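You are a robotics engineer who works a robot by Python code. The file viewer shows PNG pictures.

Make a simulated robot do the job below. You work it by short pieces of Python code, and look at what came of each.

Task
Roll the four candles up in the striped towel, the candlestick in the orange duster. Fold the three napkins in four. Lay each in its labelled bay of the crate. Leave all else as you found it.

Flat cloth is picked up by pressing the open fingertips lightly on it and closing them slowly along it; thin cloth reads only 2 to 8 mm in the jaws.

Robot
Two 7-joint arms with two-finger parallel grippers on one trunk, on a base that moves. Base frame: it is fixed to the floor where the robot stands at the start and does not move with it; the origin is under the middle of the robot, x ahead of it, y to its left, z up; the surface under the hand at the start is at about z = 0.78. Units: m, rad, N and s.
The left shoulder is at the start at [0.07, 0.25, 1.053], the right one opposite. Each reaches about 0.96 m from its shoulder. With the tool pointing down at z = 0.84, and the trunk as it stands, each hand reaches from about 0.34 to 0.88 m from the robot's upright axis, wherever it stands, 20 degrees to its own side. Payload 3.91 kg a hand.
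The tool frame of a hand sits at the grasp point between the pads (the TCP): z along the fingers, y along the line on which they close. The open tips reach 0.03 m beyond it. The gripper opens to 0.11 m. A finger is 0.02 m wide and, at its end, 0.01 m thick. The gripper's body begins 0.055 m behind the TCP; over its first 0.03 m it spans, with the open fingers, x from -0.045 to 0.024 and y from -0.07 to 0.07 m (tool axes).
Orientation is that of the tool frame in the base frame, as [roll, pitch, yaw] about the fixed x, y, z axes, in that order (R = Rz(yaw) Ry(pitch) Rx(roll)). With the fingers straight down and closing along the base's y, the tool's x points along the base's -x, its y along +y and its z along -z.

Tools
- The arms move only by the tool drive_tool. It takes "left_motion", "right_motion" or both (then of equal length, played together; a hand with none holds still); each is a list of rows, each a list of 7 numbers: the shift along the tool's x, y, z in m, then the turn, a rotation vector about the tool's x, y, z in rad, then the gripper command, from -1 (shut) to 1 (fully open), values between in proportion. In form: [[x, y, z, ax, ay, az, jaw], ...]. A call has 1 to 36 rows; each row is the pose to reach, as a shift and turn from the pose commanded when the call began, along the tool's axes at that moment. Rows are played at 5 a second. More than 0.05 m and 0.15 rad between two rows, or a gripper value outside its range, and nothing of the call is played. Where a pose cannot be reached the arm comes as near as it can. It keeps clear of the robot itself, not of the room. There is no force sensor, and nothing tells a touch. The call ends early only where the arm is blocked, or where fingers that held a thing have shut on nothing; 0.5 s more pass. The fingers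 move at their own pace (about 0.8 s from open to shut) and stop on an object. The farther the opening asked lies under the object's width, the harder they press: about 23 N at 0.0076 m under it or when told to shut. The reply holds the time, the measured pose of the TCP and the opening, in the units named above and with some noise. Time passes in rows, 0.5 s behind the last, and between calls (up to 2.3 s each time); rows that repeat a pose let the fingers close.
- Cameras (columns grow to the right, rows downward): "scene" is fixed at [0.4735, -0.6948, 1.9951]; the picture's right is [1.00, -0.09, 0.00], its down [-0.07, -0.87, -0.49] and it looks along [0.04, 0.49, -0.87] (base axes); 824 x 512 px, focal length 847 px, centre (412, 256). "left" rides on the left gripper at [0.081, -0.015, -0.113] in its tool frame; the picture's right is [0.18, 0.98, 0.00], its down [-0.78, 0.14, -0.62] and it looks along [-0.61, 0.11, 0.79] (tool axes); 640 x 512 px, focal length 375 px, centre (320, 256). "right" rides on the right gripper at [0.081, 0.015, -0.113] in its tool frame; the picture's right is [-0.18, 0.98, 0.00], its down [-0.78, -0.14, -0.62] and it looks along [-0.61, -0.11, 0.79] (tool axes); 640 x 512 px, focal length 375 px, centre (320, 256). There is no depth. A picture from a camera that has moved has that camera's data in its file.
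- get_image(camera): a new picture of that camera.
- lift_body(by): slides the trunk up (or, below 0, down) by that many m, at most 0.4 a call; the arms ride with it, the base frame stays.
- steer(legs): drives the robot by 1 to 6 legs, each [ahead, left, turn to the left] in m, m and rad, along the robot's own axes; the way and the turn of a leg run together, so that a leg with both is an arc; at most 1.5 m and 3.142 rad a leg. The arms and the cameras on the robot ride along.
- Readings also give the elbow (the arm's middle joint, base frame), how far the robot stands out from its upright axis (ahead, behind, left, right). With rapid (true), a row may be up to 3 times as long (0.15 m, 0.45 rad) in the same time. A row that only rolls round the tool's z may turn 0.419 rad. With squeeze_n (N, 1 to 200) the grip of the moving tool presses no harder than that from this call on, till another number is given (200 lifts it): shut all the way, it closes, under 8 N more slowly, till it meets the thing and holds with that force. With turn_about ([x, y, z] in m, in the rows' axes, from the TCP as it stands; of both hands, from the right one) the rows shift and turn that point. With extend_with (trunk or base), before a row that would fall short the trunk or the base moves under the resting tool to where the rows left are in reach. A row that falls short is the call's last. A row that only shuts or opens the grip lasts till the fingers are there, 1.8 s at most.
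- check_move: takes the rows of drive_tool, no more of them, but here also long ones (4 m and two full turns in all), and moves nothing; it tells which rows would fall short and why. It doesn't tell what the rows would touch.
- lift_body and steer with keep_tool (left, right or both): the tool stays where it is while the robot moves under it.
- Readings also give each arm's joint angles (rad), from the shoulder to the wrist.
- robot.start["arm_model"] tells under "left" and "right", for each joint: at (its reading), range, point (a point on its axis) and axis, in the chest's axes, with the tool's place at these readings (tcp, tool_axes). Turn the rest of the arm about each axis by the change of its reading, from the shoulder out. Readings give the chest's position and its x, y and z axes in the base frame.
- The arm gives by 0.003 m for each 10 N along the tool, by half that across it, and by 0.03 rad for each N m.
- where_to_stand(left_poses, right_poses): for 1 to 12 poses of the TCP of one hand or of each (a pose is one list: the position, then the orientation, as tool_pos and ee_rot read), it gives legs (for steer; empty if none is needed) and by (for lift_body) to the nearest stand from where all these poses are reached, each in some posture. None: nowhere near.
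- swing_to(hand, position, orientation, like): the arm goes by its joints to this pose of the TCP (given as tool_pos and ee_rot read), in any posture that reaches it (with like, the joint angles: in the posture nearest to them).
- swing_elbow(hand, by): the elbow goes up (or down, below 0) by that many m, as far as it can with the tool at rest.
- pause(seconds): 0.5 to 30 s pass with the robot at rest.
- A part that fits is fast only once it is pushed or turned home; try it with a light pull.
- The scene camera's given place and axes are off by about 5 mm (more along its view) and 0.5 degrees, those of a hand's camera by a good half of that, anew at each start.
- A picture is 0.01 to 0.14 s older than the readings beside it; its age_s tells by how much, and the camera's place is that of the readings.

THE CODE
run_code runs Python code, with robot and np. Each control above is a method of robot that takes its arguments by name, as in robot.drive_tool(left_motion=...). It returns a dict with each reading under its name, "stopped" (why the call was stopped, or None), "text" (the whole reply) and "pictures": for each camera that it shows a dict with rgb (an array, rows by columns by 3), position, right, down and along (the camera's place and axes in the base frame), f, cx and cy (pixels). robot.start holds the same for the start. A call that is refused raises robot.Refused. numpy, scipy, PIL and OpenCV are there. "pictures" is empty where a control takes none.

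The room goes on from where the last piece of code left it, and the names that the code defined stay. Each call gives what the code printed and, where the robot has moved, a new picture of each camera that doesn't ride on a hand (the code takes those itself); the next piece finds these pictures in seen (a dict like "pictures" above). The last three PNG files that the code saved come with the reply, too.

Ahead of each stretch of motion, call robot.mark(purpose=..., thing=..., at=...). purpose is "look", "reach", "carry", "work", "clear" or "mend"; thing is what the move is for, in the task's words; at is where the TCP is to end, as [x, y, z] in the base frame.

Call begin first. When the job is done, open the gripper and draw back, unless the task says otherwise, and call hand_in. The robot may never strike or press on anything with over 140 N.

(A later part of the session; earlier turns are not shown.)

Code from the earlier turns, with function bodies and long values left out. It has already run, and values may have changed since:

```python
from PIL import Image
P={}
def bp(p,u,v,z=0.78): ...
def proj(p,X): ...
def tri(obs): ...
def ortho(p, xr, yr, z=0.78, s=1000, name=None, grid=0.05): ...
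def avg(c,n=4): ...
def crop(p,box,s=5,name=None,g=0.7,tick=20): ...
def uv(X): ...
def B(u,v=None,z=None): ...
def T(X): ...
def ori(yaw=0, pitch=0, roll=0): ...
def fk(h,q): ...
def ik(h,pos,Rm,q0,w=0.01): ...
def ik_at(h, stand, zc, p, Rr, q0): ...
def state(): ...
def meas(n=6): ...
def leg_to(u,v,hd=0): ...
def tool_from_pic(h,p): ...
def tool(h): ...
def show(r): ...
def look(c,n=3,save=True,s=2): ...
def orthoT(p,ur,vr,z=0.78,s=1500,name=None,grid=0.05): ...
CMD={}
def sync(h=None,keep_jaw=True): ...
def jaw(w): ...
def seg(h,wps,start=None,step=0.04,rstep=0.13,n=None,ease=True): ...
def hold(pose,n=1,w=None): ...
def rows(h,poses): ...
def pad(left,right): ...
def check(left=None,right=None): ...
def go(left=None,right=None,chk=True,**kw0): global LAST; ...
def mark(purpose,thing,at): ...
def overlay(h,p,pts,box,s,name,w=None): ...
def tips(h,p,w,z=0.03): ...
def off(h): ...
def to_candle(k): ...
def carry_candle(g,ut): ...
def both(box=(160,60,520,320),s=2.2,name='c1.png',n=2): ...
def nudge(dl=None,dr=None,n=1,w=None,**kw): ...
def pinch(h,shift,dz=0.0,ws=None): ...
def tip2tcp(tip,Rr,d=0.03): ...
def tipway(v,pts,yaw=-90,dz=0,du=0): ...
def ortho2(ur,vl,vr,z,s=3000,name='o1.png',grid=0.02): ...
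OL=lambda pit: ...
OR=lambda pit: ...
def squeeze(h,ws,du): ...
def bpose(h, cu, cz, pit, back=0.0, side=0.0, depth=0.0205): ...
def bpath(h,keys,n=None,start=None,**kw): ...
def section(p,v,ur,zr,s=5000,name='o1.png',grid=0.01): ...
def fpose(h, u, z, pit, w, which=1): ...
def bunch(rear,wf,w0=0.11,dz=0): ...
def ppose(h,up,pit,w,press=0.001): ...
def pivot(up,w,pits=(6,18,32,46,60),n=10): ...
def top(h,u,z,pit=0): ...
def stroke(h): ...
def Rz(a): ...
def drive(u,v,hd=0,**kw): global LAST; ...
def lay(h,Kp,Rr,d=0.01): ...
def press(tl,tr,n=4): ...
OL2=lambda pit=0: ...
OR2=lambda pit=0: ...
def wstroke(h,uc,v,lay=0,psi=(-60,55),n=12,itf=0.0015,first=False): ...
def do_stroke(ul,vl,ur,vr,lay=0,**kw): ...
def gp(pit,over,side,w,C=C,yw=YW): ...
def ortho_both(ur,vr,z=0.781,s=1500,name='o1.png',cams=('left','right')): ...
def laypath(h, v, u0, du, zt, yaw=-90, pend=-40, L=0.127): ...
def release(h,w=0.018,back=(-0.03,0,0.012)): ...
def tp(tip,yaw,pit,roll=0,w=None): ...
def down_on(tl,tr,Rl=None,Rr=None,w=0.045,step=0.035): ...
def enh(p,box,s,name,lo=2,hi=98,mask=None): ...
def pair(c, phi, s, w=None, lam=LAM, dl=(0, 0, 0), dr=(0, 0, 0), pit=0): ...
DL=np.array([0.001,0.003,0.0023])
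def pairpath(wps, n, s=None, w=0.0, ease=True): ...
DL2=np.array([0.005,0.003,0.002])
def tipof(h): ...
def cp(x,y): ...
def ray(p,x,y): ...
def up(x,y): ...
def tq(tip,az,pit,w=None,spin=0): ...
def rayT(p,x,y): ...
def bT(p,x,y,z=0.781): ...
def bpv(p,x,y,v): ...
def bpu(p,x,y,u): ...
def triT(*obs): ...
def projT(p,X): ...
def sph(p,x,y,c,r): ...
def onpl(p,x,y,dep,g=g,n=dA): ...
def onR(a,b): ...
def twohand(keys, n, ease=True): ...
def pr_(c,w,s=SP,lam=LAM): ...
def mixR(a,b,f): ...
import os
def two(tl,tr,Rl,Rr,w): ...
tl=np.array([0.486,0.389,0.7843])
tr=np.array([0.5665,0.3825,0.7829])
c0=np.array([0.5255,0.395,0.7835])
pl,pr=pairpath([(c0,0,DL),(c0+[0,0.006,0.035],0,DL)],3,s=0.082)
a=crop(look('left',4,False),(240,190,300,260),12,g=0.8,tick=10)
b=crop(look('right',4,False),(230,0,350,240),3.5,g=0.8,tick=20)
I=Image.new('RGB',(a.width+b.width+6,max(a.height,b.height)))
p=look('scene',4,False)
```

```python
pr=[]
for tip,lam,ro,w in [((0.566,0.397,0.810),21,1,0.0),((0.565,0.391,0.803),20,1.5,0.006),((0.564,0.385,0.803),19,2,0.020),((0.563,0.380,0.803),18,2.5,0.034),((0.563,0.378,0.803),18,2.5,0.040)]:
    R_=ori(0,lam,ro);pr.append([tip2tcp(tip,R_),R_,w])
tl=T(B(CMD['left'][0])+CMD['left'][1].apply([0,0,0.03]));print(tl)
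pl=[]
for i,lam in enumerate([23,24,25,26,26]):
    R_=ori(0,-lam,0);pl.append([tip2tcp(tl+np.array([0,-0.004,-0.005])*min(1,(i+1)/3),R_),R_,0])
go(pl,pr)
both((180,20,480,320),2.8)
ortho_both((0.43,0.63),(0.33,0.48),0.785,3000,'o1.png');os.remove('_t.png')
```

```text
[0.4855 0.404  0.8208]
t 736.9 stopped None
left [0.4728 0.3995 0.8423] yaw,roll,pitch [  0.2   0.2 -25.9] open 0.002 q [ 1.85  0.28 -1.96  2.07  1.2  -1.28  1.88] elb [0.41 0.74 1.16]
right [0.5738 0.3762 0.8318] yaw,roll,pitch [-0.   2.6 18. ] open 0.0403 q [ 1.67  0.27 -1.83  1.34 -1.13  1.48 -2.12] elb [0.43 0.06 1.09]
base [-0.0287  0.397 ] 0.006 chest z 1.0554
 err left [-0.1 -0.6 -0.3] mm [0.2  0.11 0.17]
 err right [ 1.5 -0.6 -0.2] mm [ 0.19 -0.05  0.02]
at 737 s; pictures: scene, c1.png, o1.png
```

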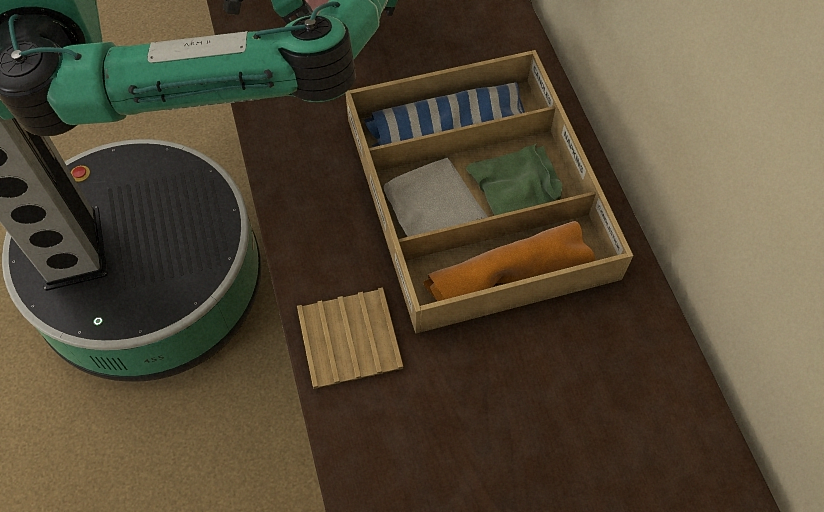

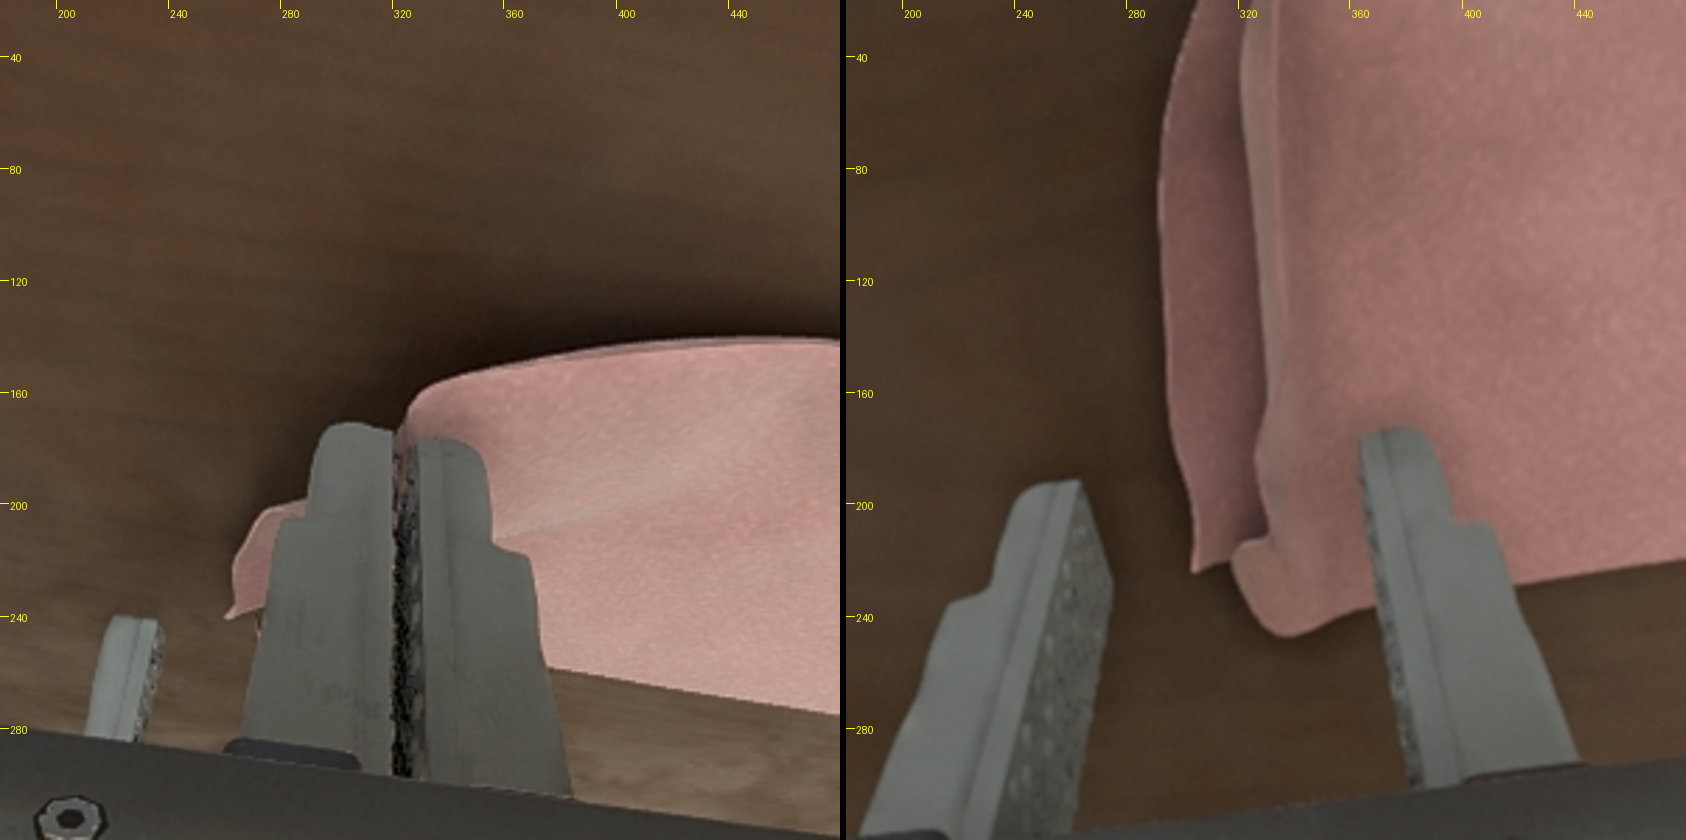

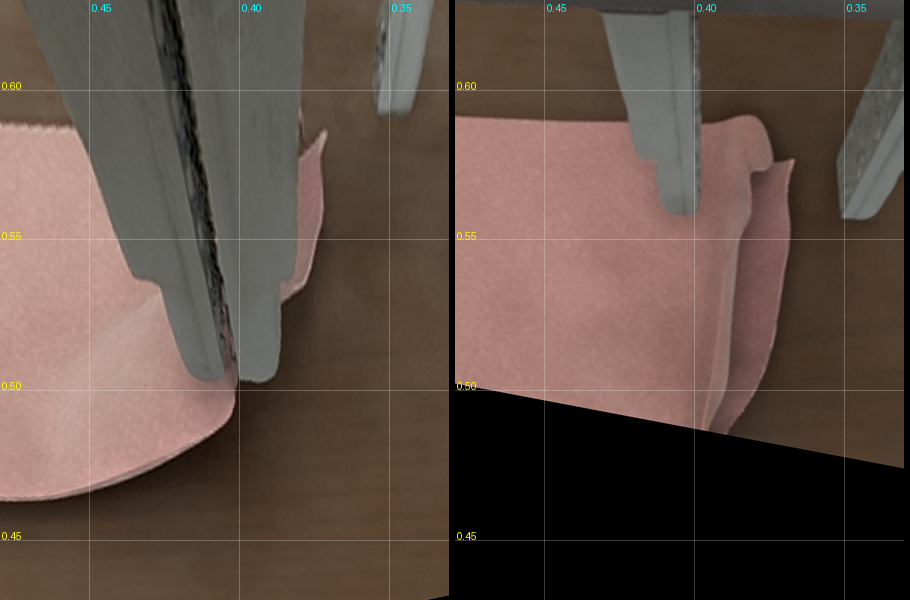

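```python
R_=ori(0,17,2.5)
pr=seg('right',[(tip2tcp((0.559,0.382,0.7825),R_),R_,0.042)],n=3)
go(None,pr+hold(pr[-1]))
both((200,100,440,300),3.6)
print(tipof('right'))
```

```text
t 738.0 stopped None
left [0.4725 0.3992 0.8427] yaw,roll,pitch [  0.2   0.2 -25.9] open 0.002 q [ 1.85  0.28 -1.96  2.07  1.2  -1.28  1.88] elb [0.41 0.74 1.16]
right [0.5697 0.3798 0.8139] yaw,roll,pitch [-0.1  2.1 16.9] open 0.0406 q [ 1.65  0.26 -1.84  1.36 -1.17  1.45 -2.1 ] elb [0.43 0.06 1.08]
base [-0.0287  0.397 ] 0.006 chest z 1.0556
 err left [-0.3 -0.7  0. ] mm [0.2  0.09 0.17]
 err right [ 2.1 -1.   2.2] mm [-0.24 -0.13  0.03]
[0.5612 0.3809 0.7847]
at 738 s; pictures: scene, c1.png
```

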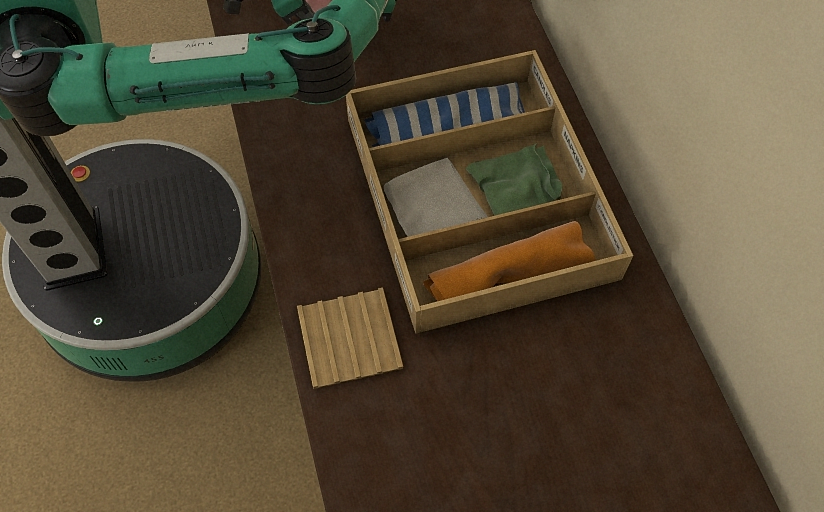

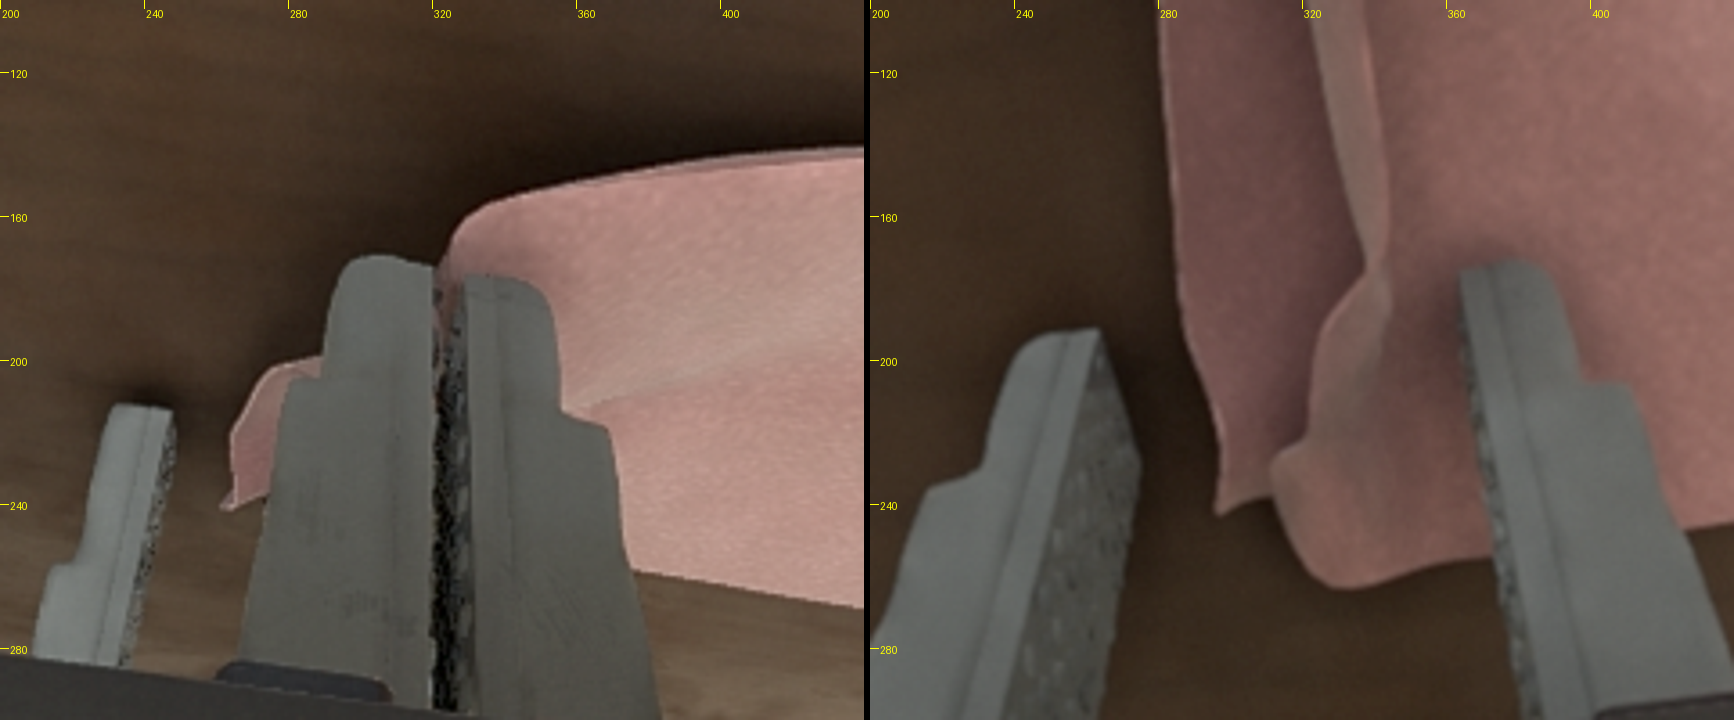

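```python
tr=np.array([0.559,0.382,0.7826]);pr=[]
for w,ro in [(0.035,2.7),(0.029,3.0),(0.023,3.5),(0.018,4.2),(0.013,5),(0,5),(0,5),(0,5)]:
    f=(0.041-max(w,0.003))/0.038;R_=ori(0,17,ro)
    pr.append([tip2tcp(tr+[0,0.016*f,0],R_),R_,w])
go(None,pr)
both((200,60,440,300),3.6)
print(tipof('right'))
```

```text
t 739.7 stopped None
left [0.4726 0.3993 0.8424] yaw,roll,pitch [  0.2   0.2 -25.9] open 0.002 q [ 1.85  0.28 -1.96  2.07  1.2  -1.28  1.88] elb [0.41 0.74 1.16]
right [0.57   0.395  0.8141] yaw,roll,pitch [-0.   4.9 16.8] open 0.0046 q [ 1.63  0.25 -1.82  1.35 -1.16  1.42 -2.1 ] elb [0.43 0.07 1.08]
base [-0.0287  0.397 ] 0.006 chest z 1.0555
 err left [-0.1 -0.7 -0.3] mm [0.2  0.11 0.17]
 err right [ 2.  -0.7  2.3] mm [ 0.07 -0.26  0.1 ]
[0.5611 0.3973 0.7849]
at 740 s; pictures: scene, c1.png
```

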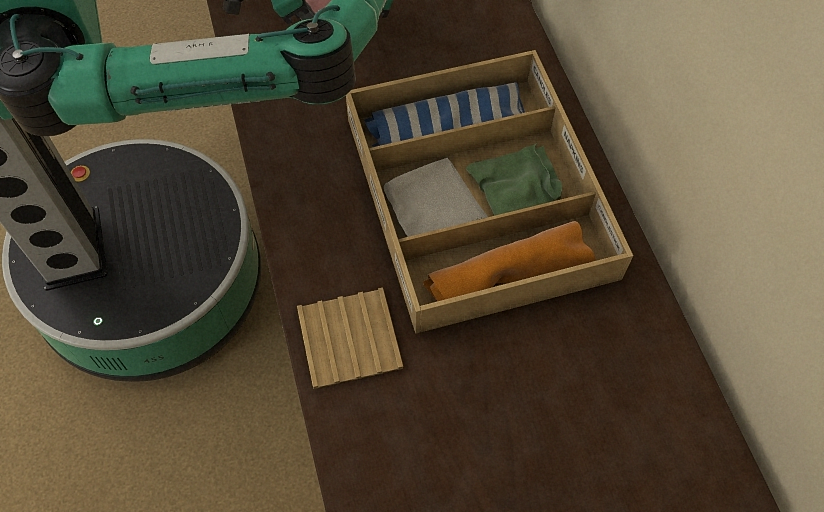

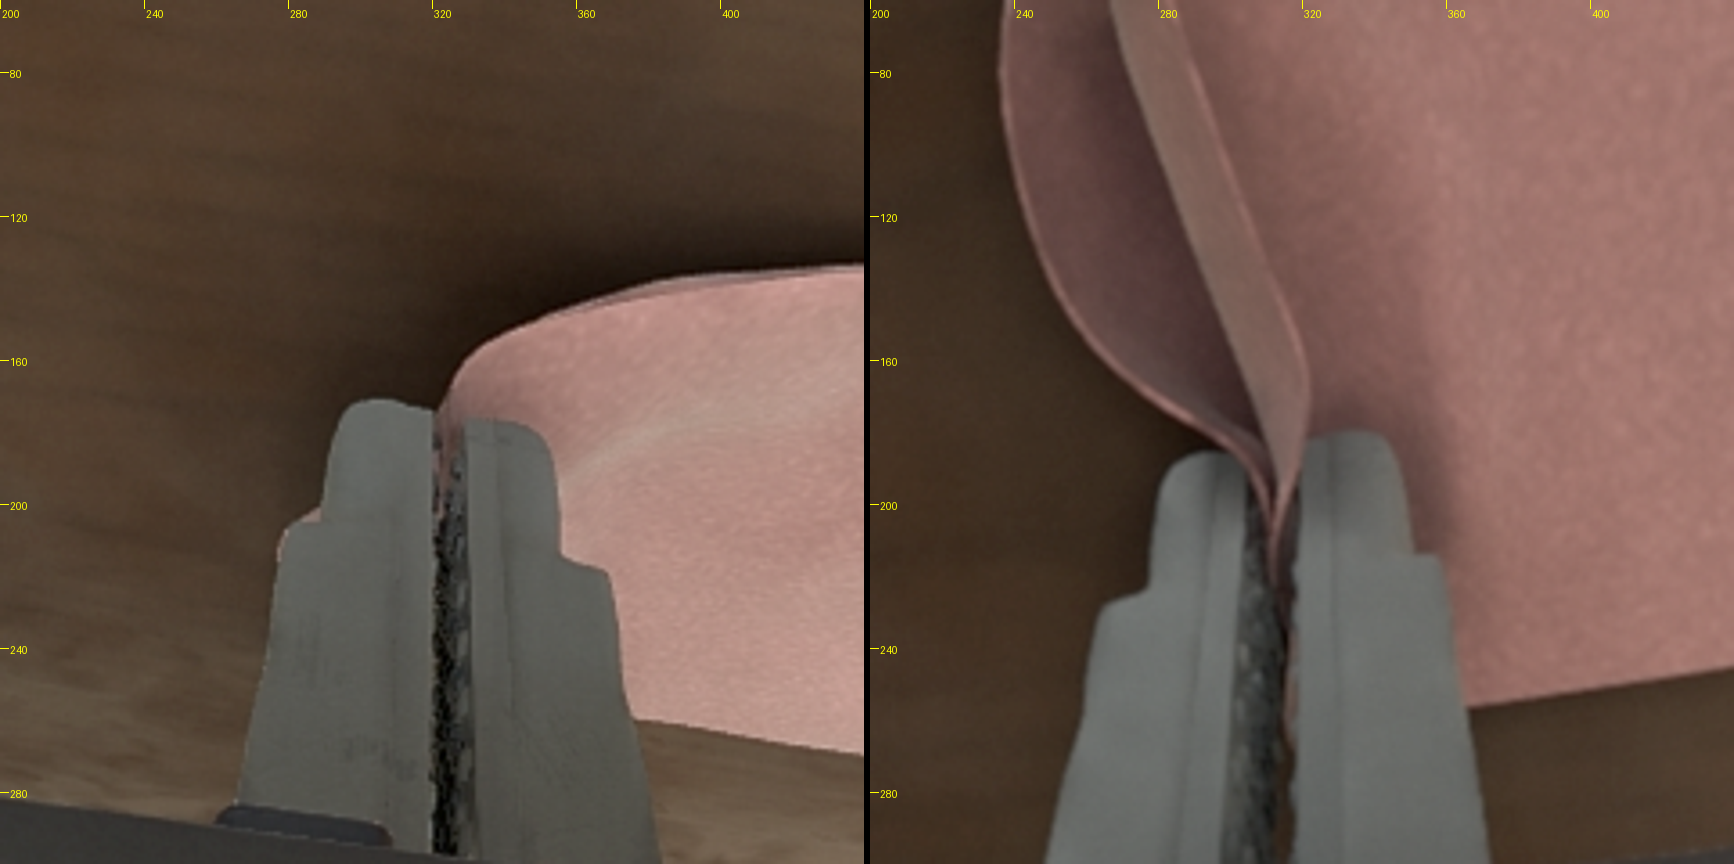

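```python
mark('carry','pink napkin',[0.58,-0.03,1.17])
def keyp(c,phi,dl,s=0.082,pit=0):
    a,b=pair(c,phi,s,0,dl=dl,pit=pit)
    return (T(B(a[0])+a[1].apply([0,0,0.03])),a[1],T(B(b[0])+b[1].apply([0,0,0.03])),b[1])
CMD['left'][2]=0;CMD['right'][2]=0
pl,pr,D=twohand([keyp([0.5255,0.403,0.83],0,DL),keyp([0.526,0.425,0.885],0,DL),keyp([0.527,0.455,0.94],0,DL)],9)
print(D)
go(pl,pr)
both((120,0,560,340),2.0)
p=look('scene',4,False);crop(p,(370,110,590,260),7,'s1.png',g=0.8,tick=20)
```

```text
[0.08  0.08  0.081 0.081 0.081 0.081 0.081 0.081 0.081]
t 742.0 stopped None
left [0.4754 0.4585 0.9692] yaw,roll,pitch [ -0.  -0. -22.] open 0.002 q [ 2.05  0.49 -1.81  2.1   1.54 -1.36  1.6 ] elb [0.36 0.82 1.22]
right [0.581  0.4553 0.9684] yaw,roll,pitch [-0.   0.  21.9] open 0.0023 q [ 1.8   0.04 -1.72  1.05 -0.98  1.76 -2.1 ] elb [0.43 0.15 1.14]
base [-0.0287  0.397 ] 0.006 chest z 1.0559
 err left [ 0.2  0.7 -0.5] mm [ 0.13 -0.01  0.  ]
 err right [ 1.6  0.5 -0.5] mm [ 0.12 -0.1   0.08]
at 747 s; pictures: scene, c1.png, s1.png
```

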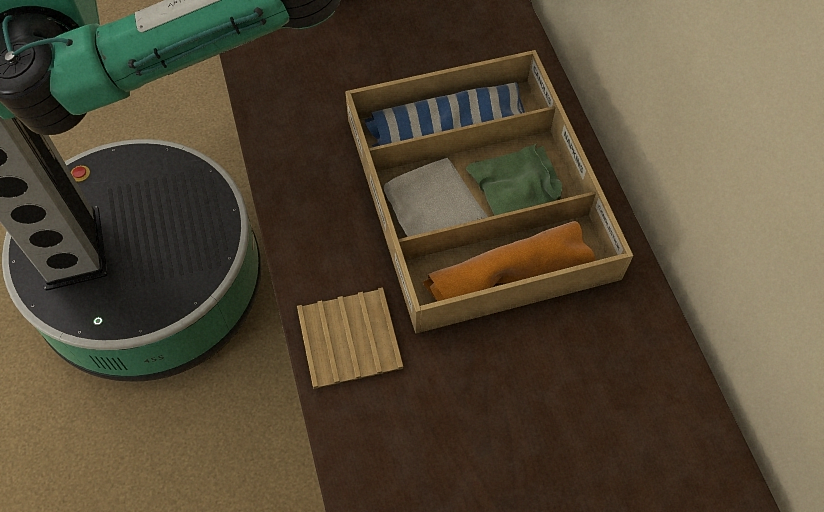

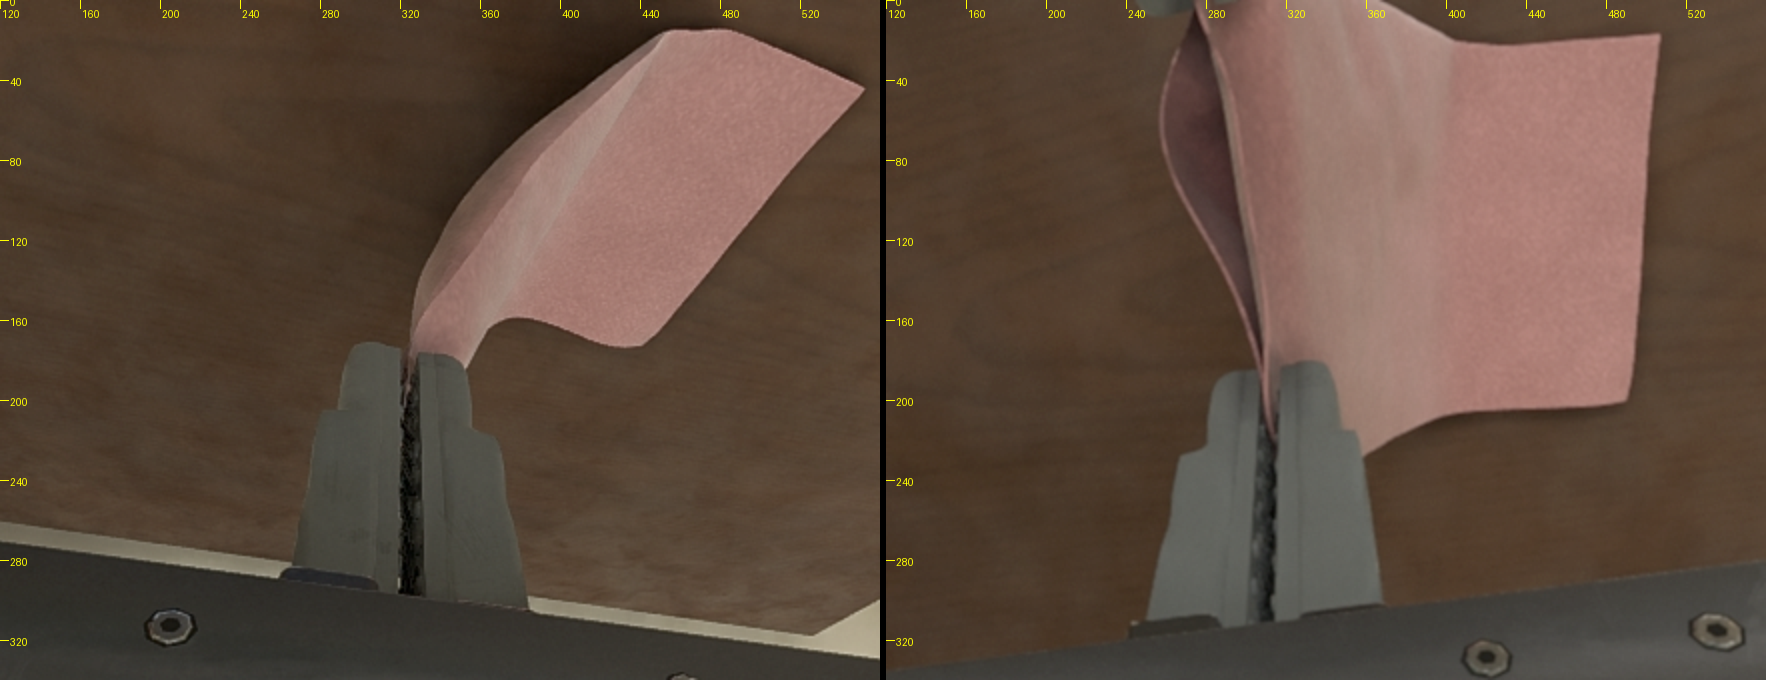

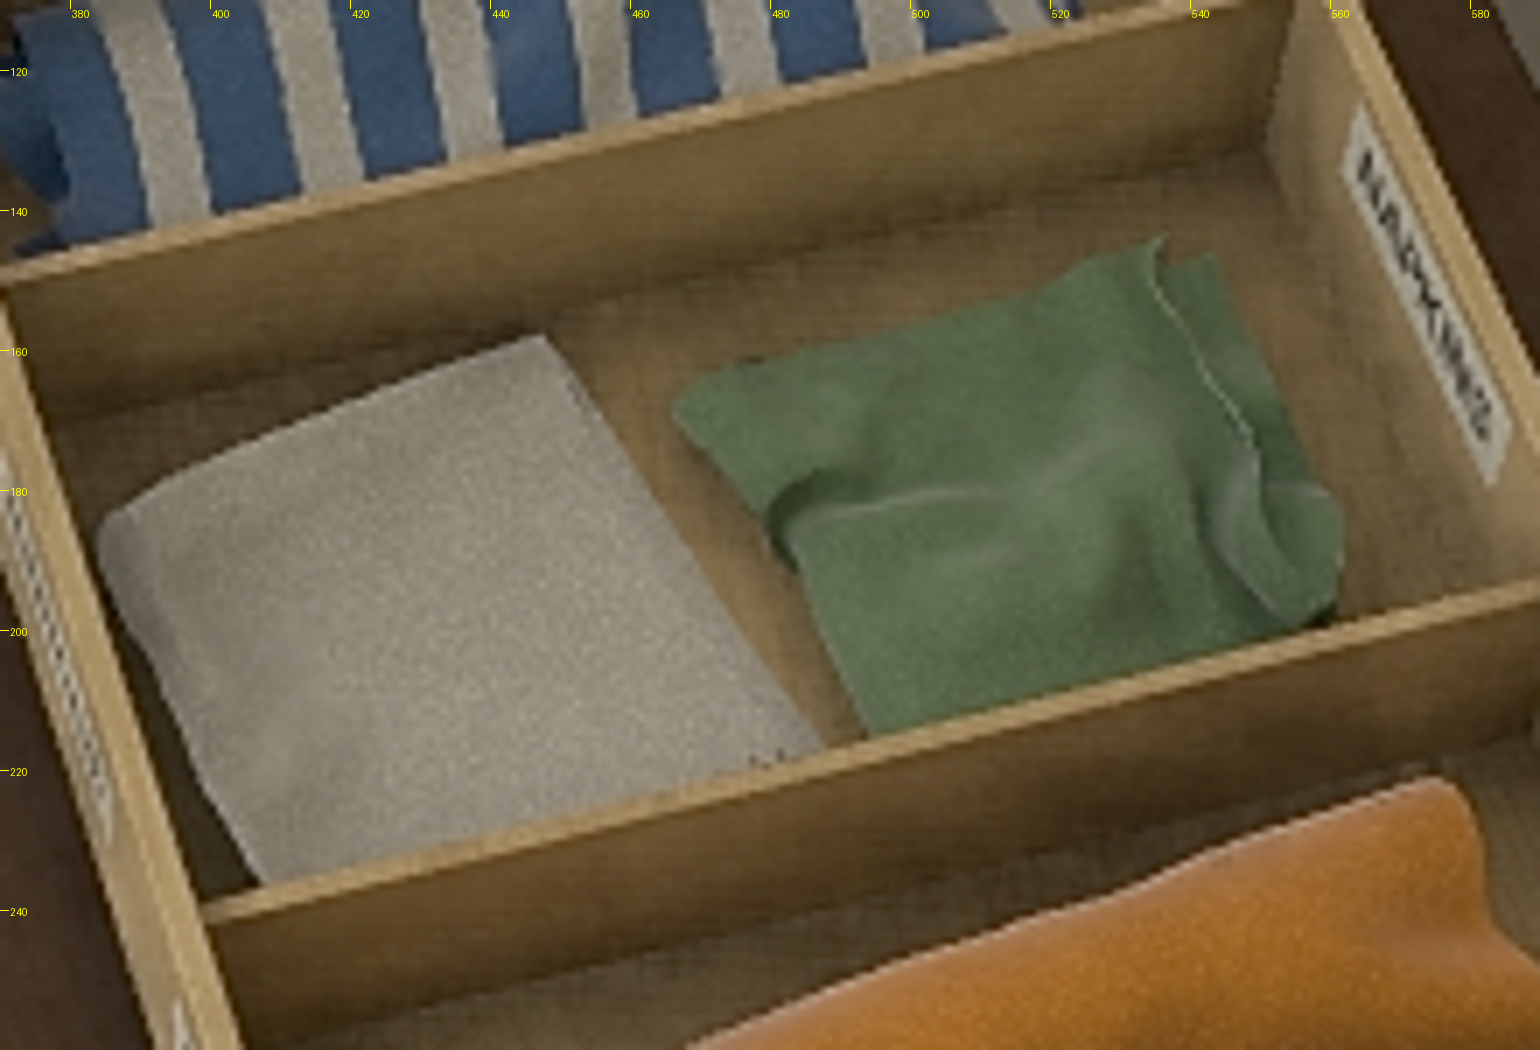

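```python
SP=0.082
wps=[([0.527,0.455,0.94],0,DL),([0.53,0.50,1.005],0,DL),([0.545,0.51,1.07],-12,DL),([0.575,0.44,1.13],-50,(DL+DL2)/2),([0.60,0.335,1.15],-86.2,DL2)]
pl,pr=pairpath(wps,22)
print(check(pl,pr))
```

```text
every row is in reach
at 748 s; pictures: scene
```

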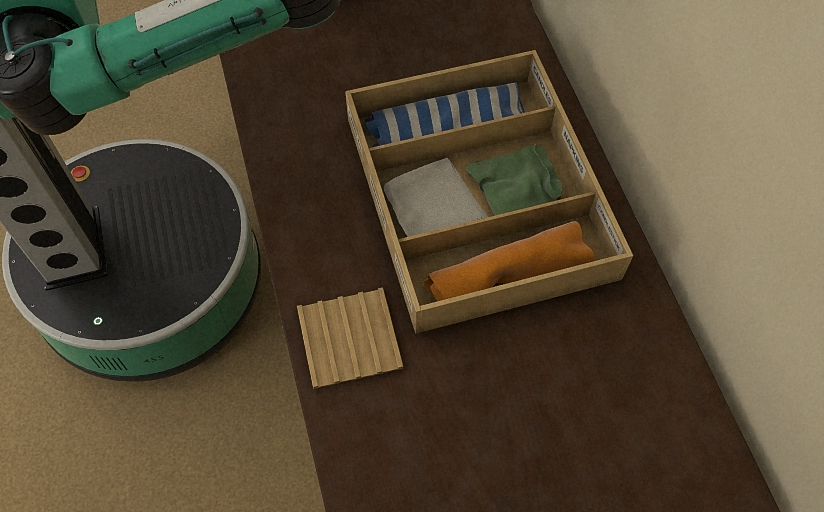

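```python
go(pl,pr)
both((0,0,640,400),1.45)
```

```text
t 753.6 stopped None
left [0.6015 0.3913 1.1794] yaw,roll,pitch [-85.7 -22.2  -1.7] open 0.0017 q [ 1.99  0.29 -1.43  1.21  2.06 -1.6  -0.46] elb [0.39 0.74 1.22]
right [0.6042 0.2845 1.1784] yaw,roll,pitch [-85.9  22.1   1.6] open 0.0023 q [ 2.18  0.5  -1.77  1.28 -0.81  1.56 -0.81] elb [ 0.34 -0.03  1.26]
base [-0.0287  0.397 ] 0.006 chest z 1.0547
 err left [-0.1  0.2 -0.5] mm [-0.14  0.04  0.14]
 err right [0.2 1.  0. ] mm [0.27 0.08 0.06]
at 754 s; pictures: scene, c1.png
```

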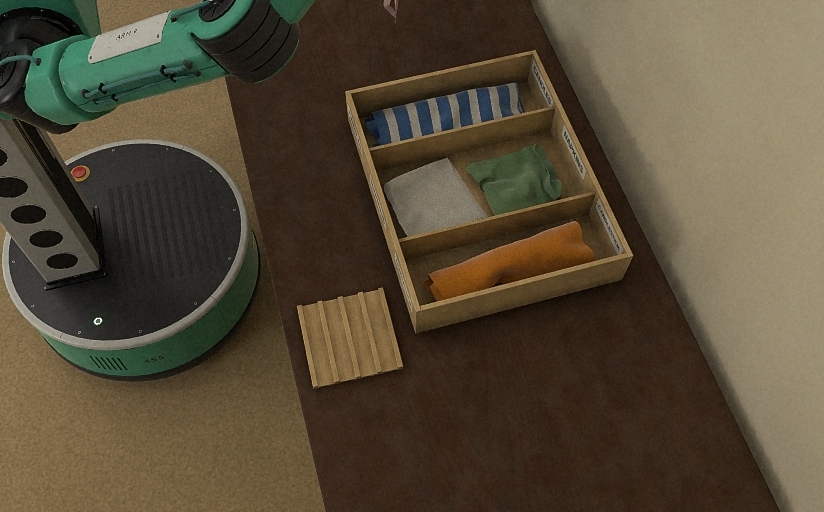

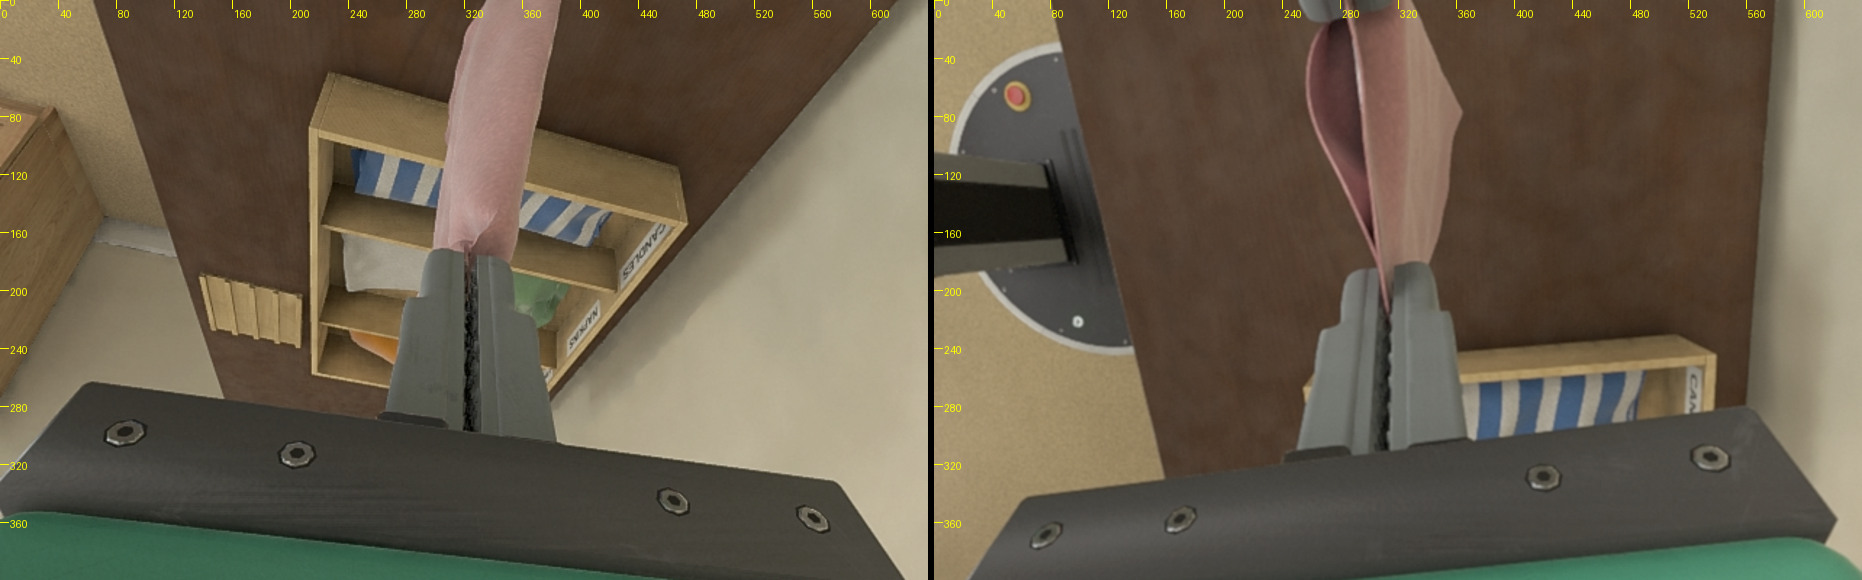

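```python
mark('carry','pink napkin',[0.60,-0.036,1.18])
drive(-0.028,0.07,-0.06)
CMD['left'][2]=0;CMD['right'][2]=0
print(tipof('left'),tipof('right'))
both((0,0,640,400),1.45)
p=look('scene',4,False);crop(p,(340,0,600,270),4,'s1.png',g=0.8,tick=20)
```

```text
t 756.4 stopped None
left [0.6    0.0162 1.1794] yaw,roll,pitch [-90.2 -22.2   0.1] open 0.0017 q [ 1.99  0.28 -1.43  1.21  2.06 -1.6  -0.46] elb [0.42 0.38 1.22]
right [ 0.5952 -0.0912  1.1782] yaw,roll,pitch [-90.4  22.2  -0.2] open 0.0023 q [ 2.18  0.51 -1.77  1.28 -0.81  1.56 -0.81] elb [ 0.31 -0.38  1.26]
base [-0.0299  0.0674] -0.07 chest z 1.0546
[0.7, 0.29, 0.42, 0.5]
[0.5998 0.0054 1.1514] [ 0.5947 -0.0789  1.1499]
at 757 s; pictures: scene, c1.png, s1.png
```

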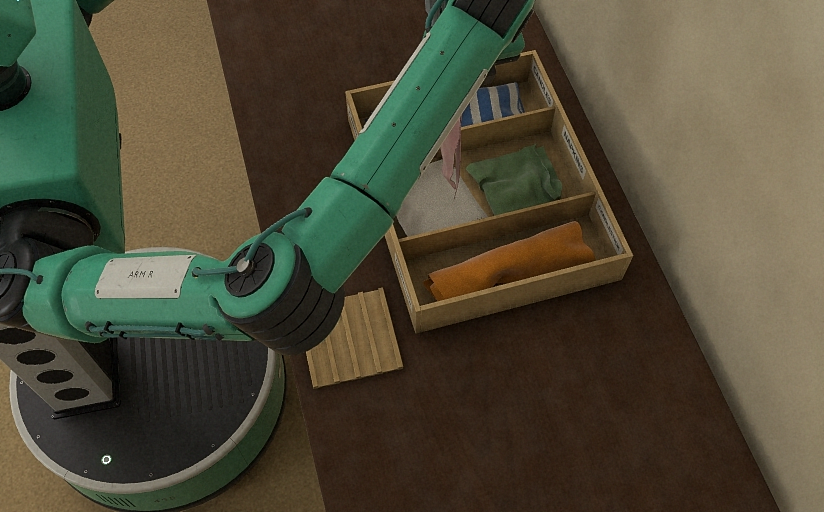

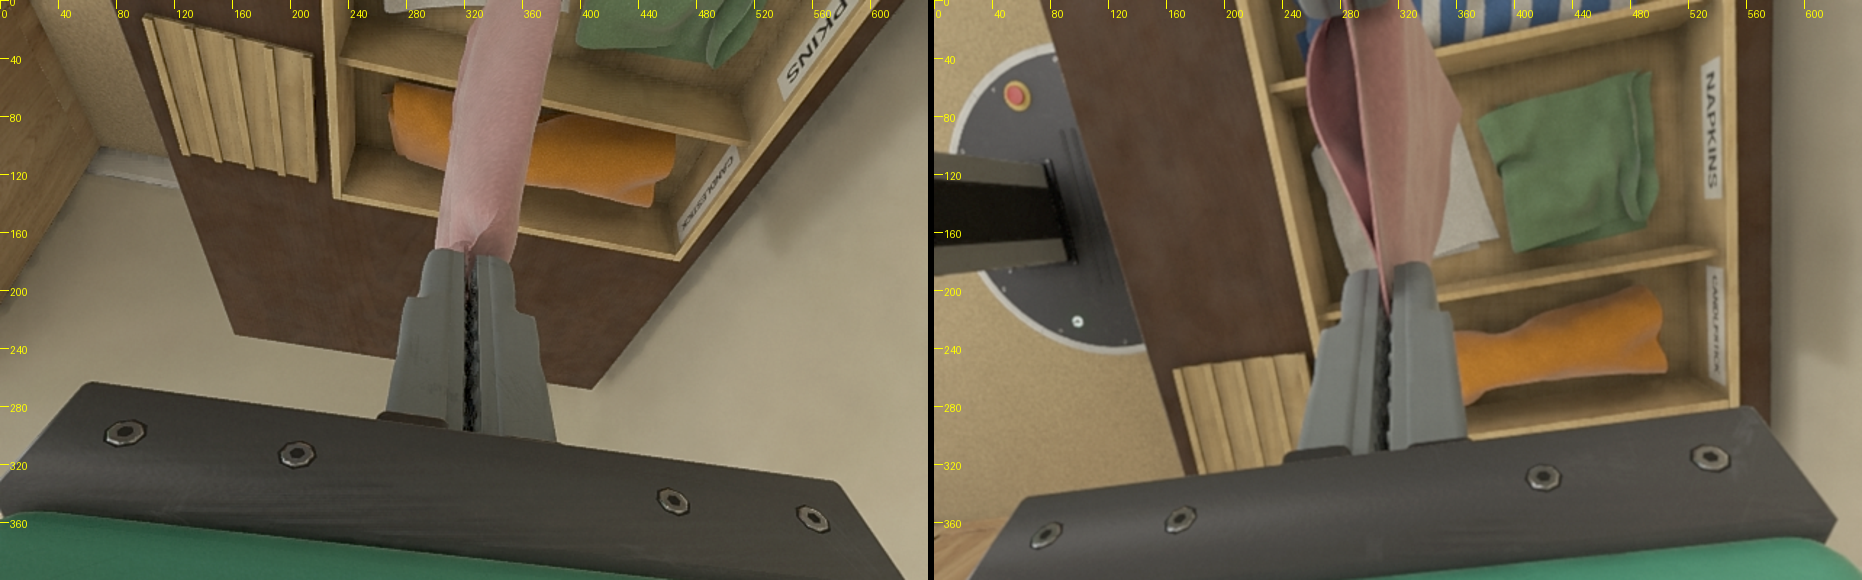

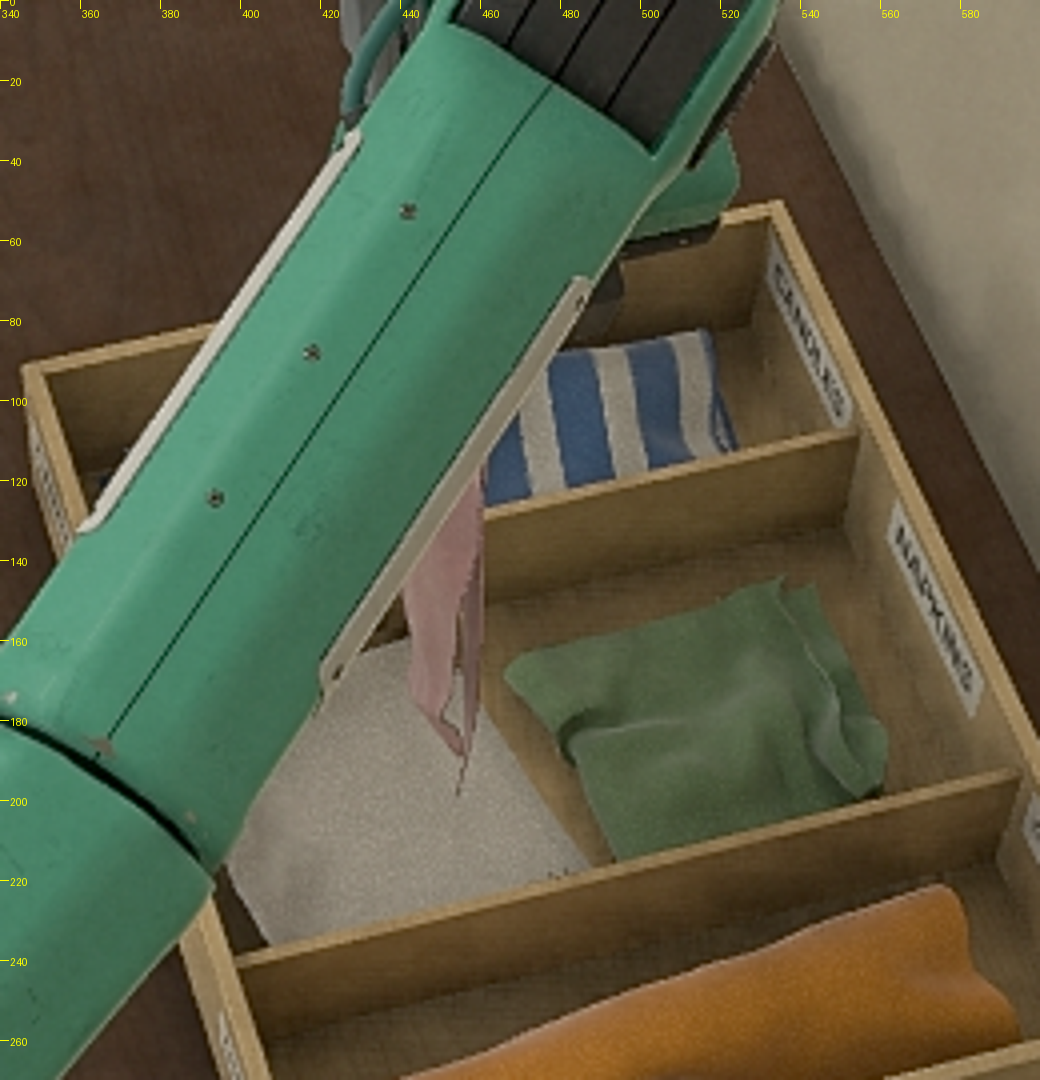

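```python
p=look('scene',8,False);a=crop(p,(420,110,480,210),10,g=0.8,tick=10)
b=crop(look('right',4,False),(230,0,420,240),4.16,g=0.8,tick=20)
I=Image.new('RGB',(a.width+b.width+6,max(a.height,b.height)));I.paste(a,(0,0));I.paste(b,(a.width+6,0));I.save('c1.png')
for q in [(454.5,199),(456,188),(443,178),(441,160)]:
    for z in [0.89,0.90,0.91,0.92]: print(q,z,bT(P['scene'],*q,z))
for z in [0.89,0.9,0.91]: print(z,bT(P['right'],364,78,z),bT(P['right'],356,110,z),bT(P['right'],350,160,z))
orthoT(P['right'],(0.46,0.86),(-0.16,0.10),0.795,2400,'o1.png')
```

```text
(454.5, 199) 0.89 [ 0.596  -0.0891  0.89  ]
(454.5, 199) 0.9 [ 0.5936 -0.0953  0.9   ]
(454.5, 199) 0.91 [ 0.5912 -0.1015  0.91  ]
(454.5, 199) 0.92 [ 0.5888 -0.1077  0.92  ]
(456, 188) 0.89 [ 0.6045 -0.07    0.89  ]
(456, 188) 0.9 [ 0.602  -0.0764  0.9   ]
(456, 188) 0.91 [ 0.5995 -0.0827  0.91  ]
(456, 188) 0.92 [ 0.597  -0.0891  0.92  ]
(443, 178) 0.89 [ 0.5904 -0.0461  0.89  ]
(443, 178) 0.9 [ 0.588  -0.0527  0.9   ]
(443, 178) 0.91 [ 0.5857 -0.0592  0.91  ]
(443, 178) 0.92 [ 0.5833 -0.0658  0.92  ]
(441, 160) 0.89 [ 0.5976 -0.0117  0.89  ]
(441, 160) 0.9 [ 0.5952 -0.0186  0.9   ]
(441, 160) 0.91 [ 0.5928 -0.0255  0.91  ]
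(441, 160) 0.92 [ 0.5903 -0.0323  0.92  ]
0.89 [0.6377 0.0077 0.89  ] [ 0.6252 -0.0213  0.89  ] [ 0.6114 -0.0706  0.89  ]
0.9 [0.637  0.0062 0.9   ] [ 0.6248 -0.0221  0.9   ] [ 0.6114 -0.0703  0.9   ]
0.91 [0.6364 0.0046 0.91  ] [ 0.6245 -0.023   0.91  ] [ 0.6113 -0.07    0.91  ]
at 757 s; pictures: c1.png, o1.png
```

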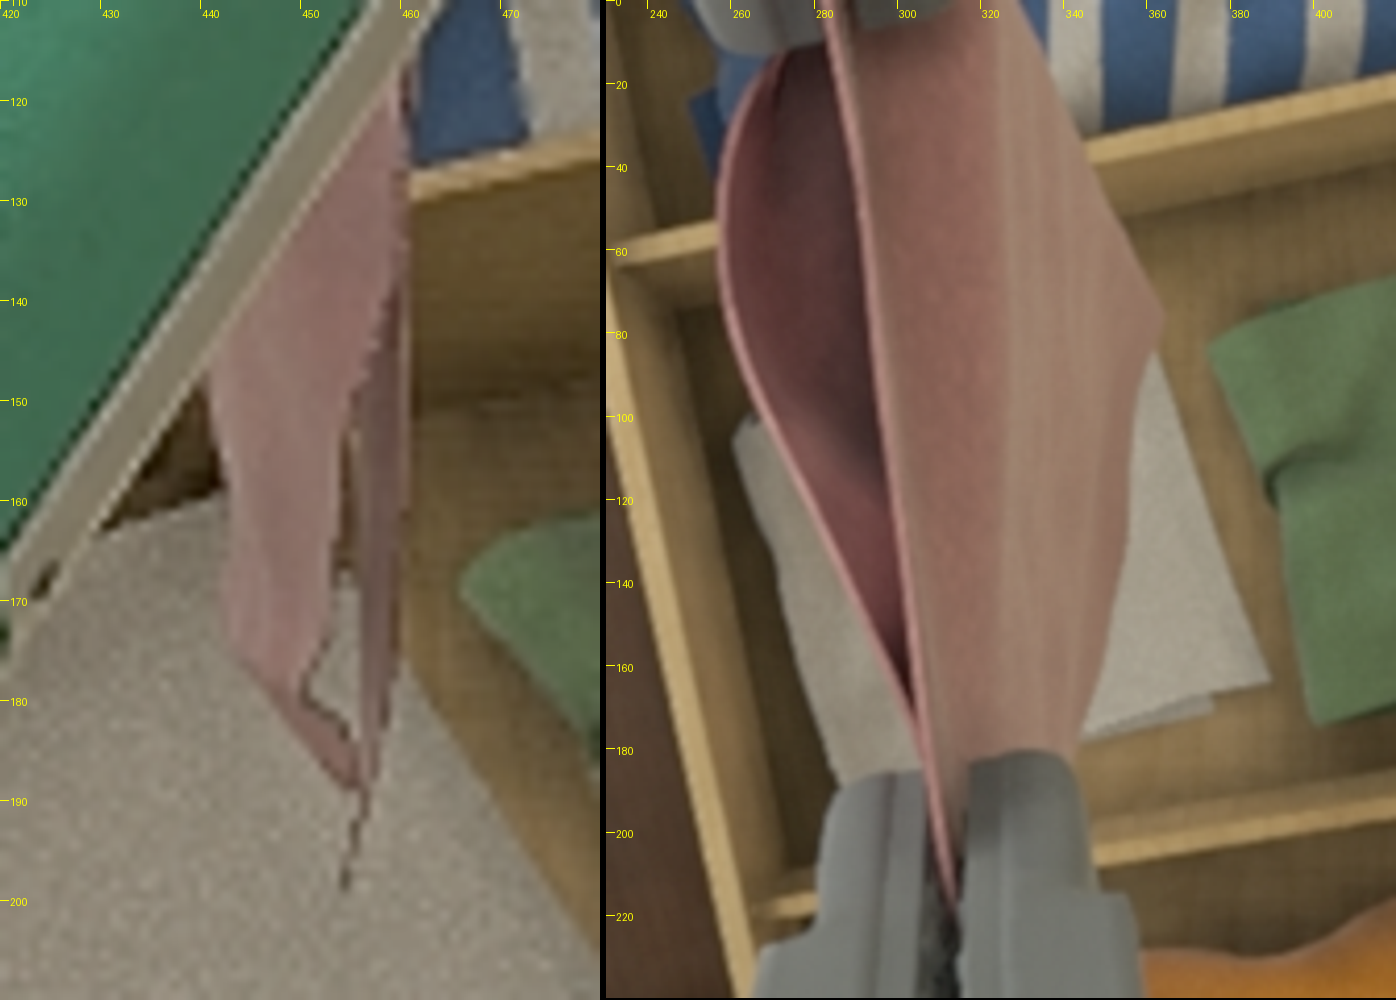

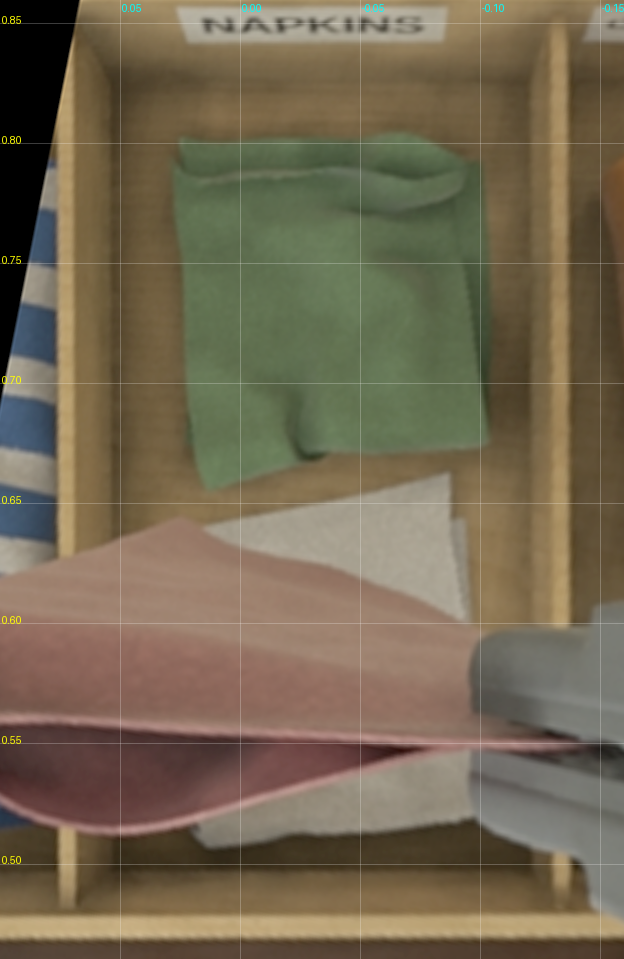

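```python
VC=-0.031
mark('work','pink napkin',[0.53,VC,0.97])
c0=(tipof('left')-DL2+tipof('right'))/2;print(c0)
wps=[(c0,-90.3,DL2,0),([0.618,VC,1.11],-86,DL2,-8),([0.638,VC,1.072],-82,DL2,-14),([0.636,VC,1.047],-81,DL2,-15),([0.612,VC,1.019],-83,DL2,-14),([0.567,VC,0.983],-87,DL2,-12),([0.53,VC,0.95],-90,DL2,-9)]
pl,pr=pairpath(wps,16)
print(check(pl,pr))
```

```text
[ 0.5947 -0.0382  1.1496]
every row is in reach
at 757 s; pictures: scene
```

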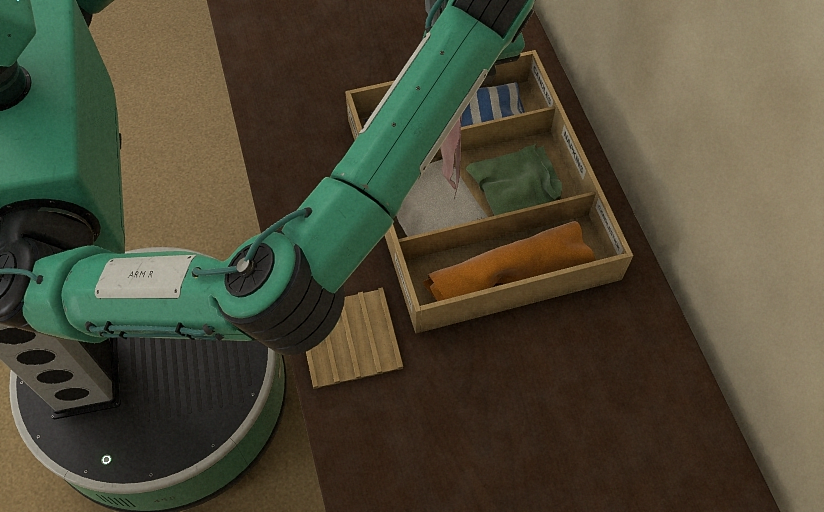

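```python
go(pl,pr)
both((120,0,640,340),1.75)
p=look('scene',4,False);crop(p,(370,60,590,260),5,'s1.png',g=0.8,tick=20)
orthoT(P['right'],(0.46,0.86),(-0.16,0.10),0.80,2400,'o1.png')
```

```text
t 760.3 stopped None
left [0.5311 0.0239 0.9798] yaw,roll,pitch [-89.9 -21.9  -9.1] open 0.0017 q [ 1.81  0.48 -1.59  1.83  1.7  -1.2  -0.18] elb [0.42 0.46 1.14]
right [ 0.5263 -0.0839  0.9786] yaw,roll,pitch [-90.2  22.   -9.1] open 0.0023 q [ 2.05  0.73 -1.91  1.9  -1.16  1.05 -0.61] elb [ 0.29 -0.46  1.19]
base [-0.0298  0.0675] -0.07 chest z 1.0541
 err left [ 0.5 -0.6  0.1] mm [0.24 0.06 0.06]
 err right [ 0.3 -0.4  0.3] mm [ 0.04  0.12 -0.08]
at 761 s; pictures: scene, c1.png, s1.png, o1.png
```

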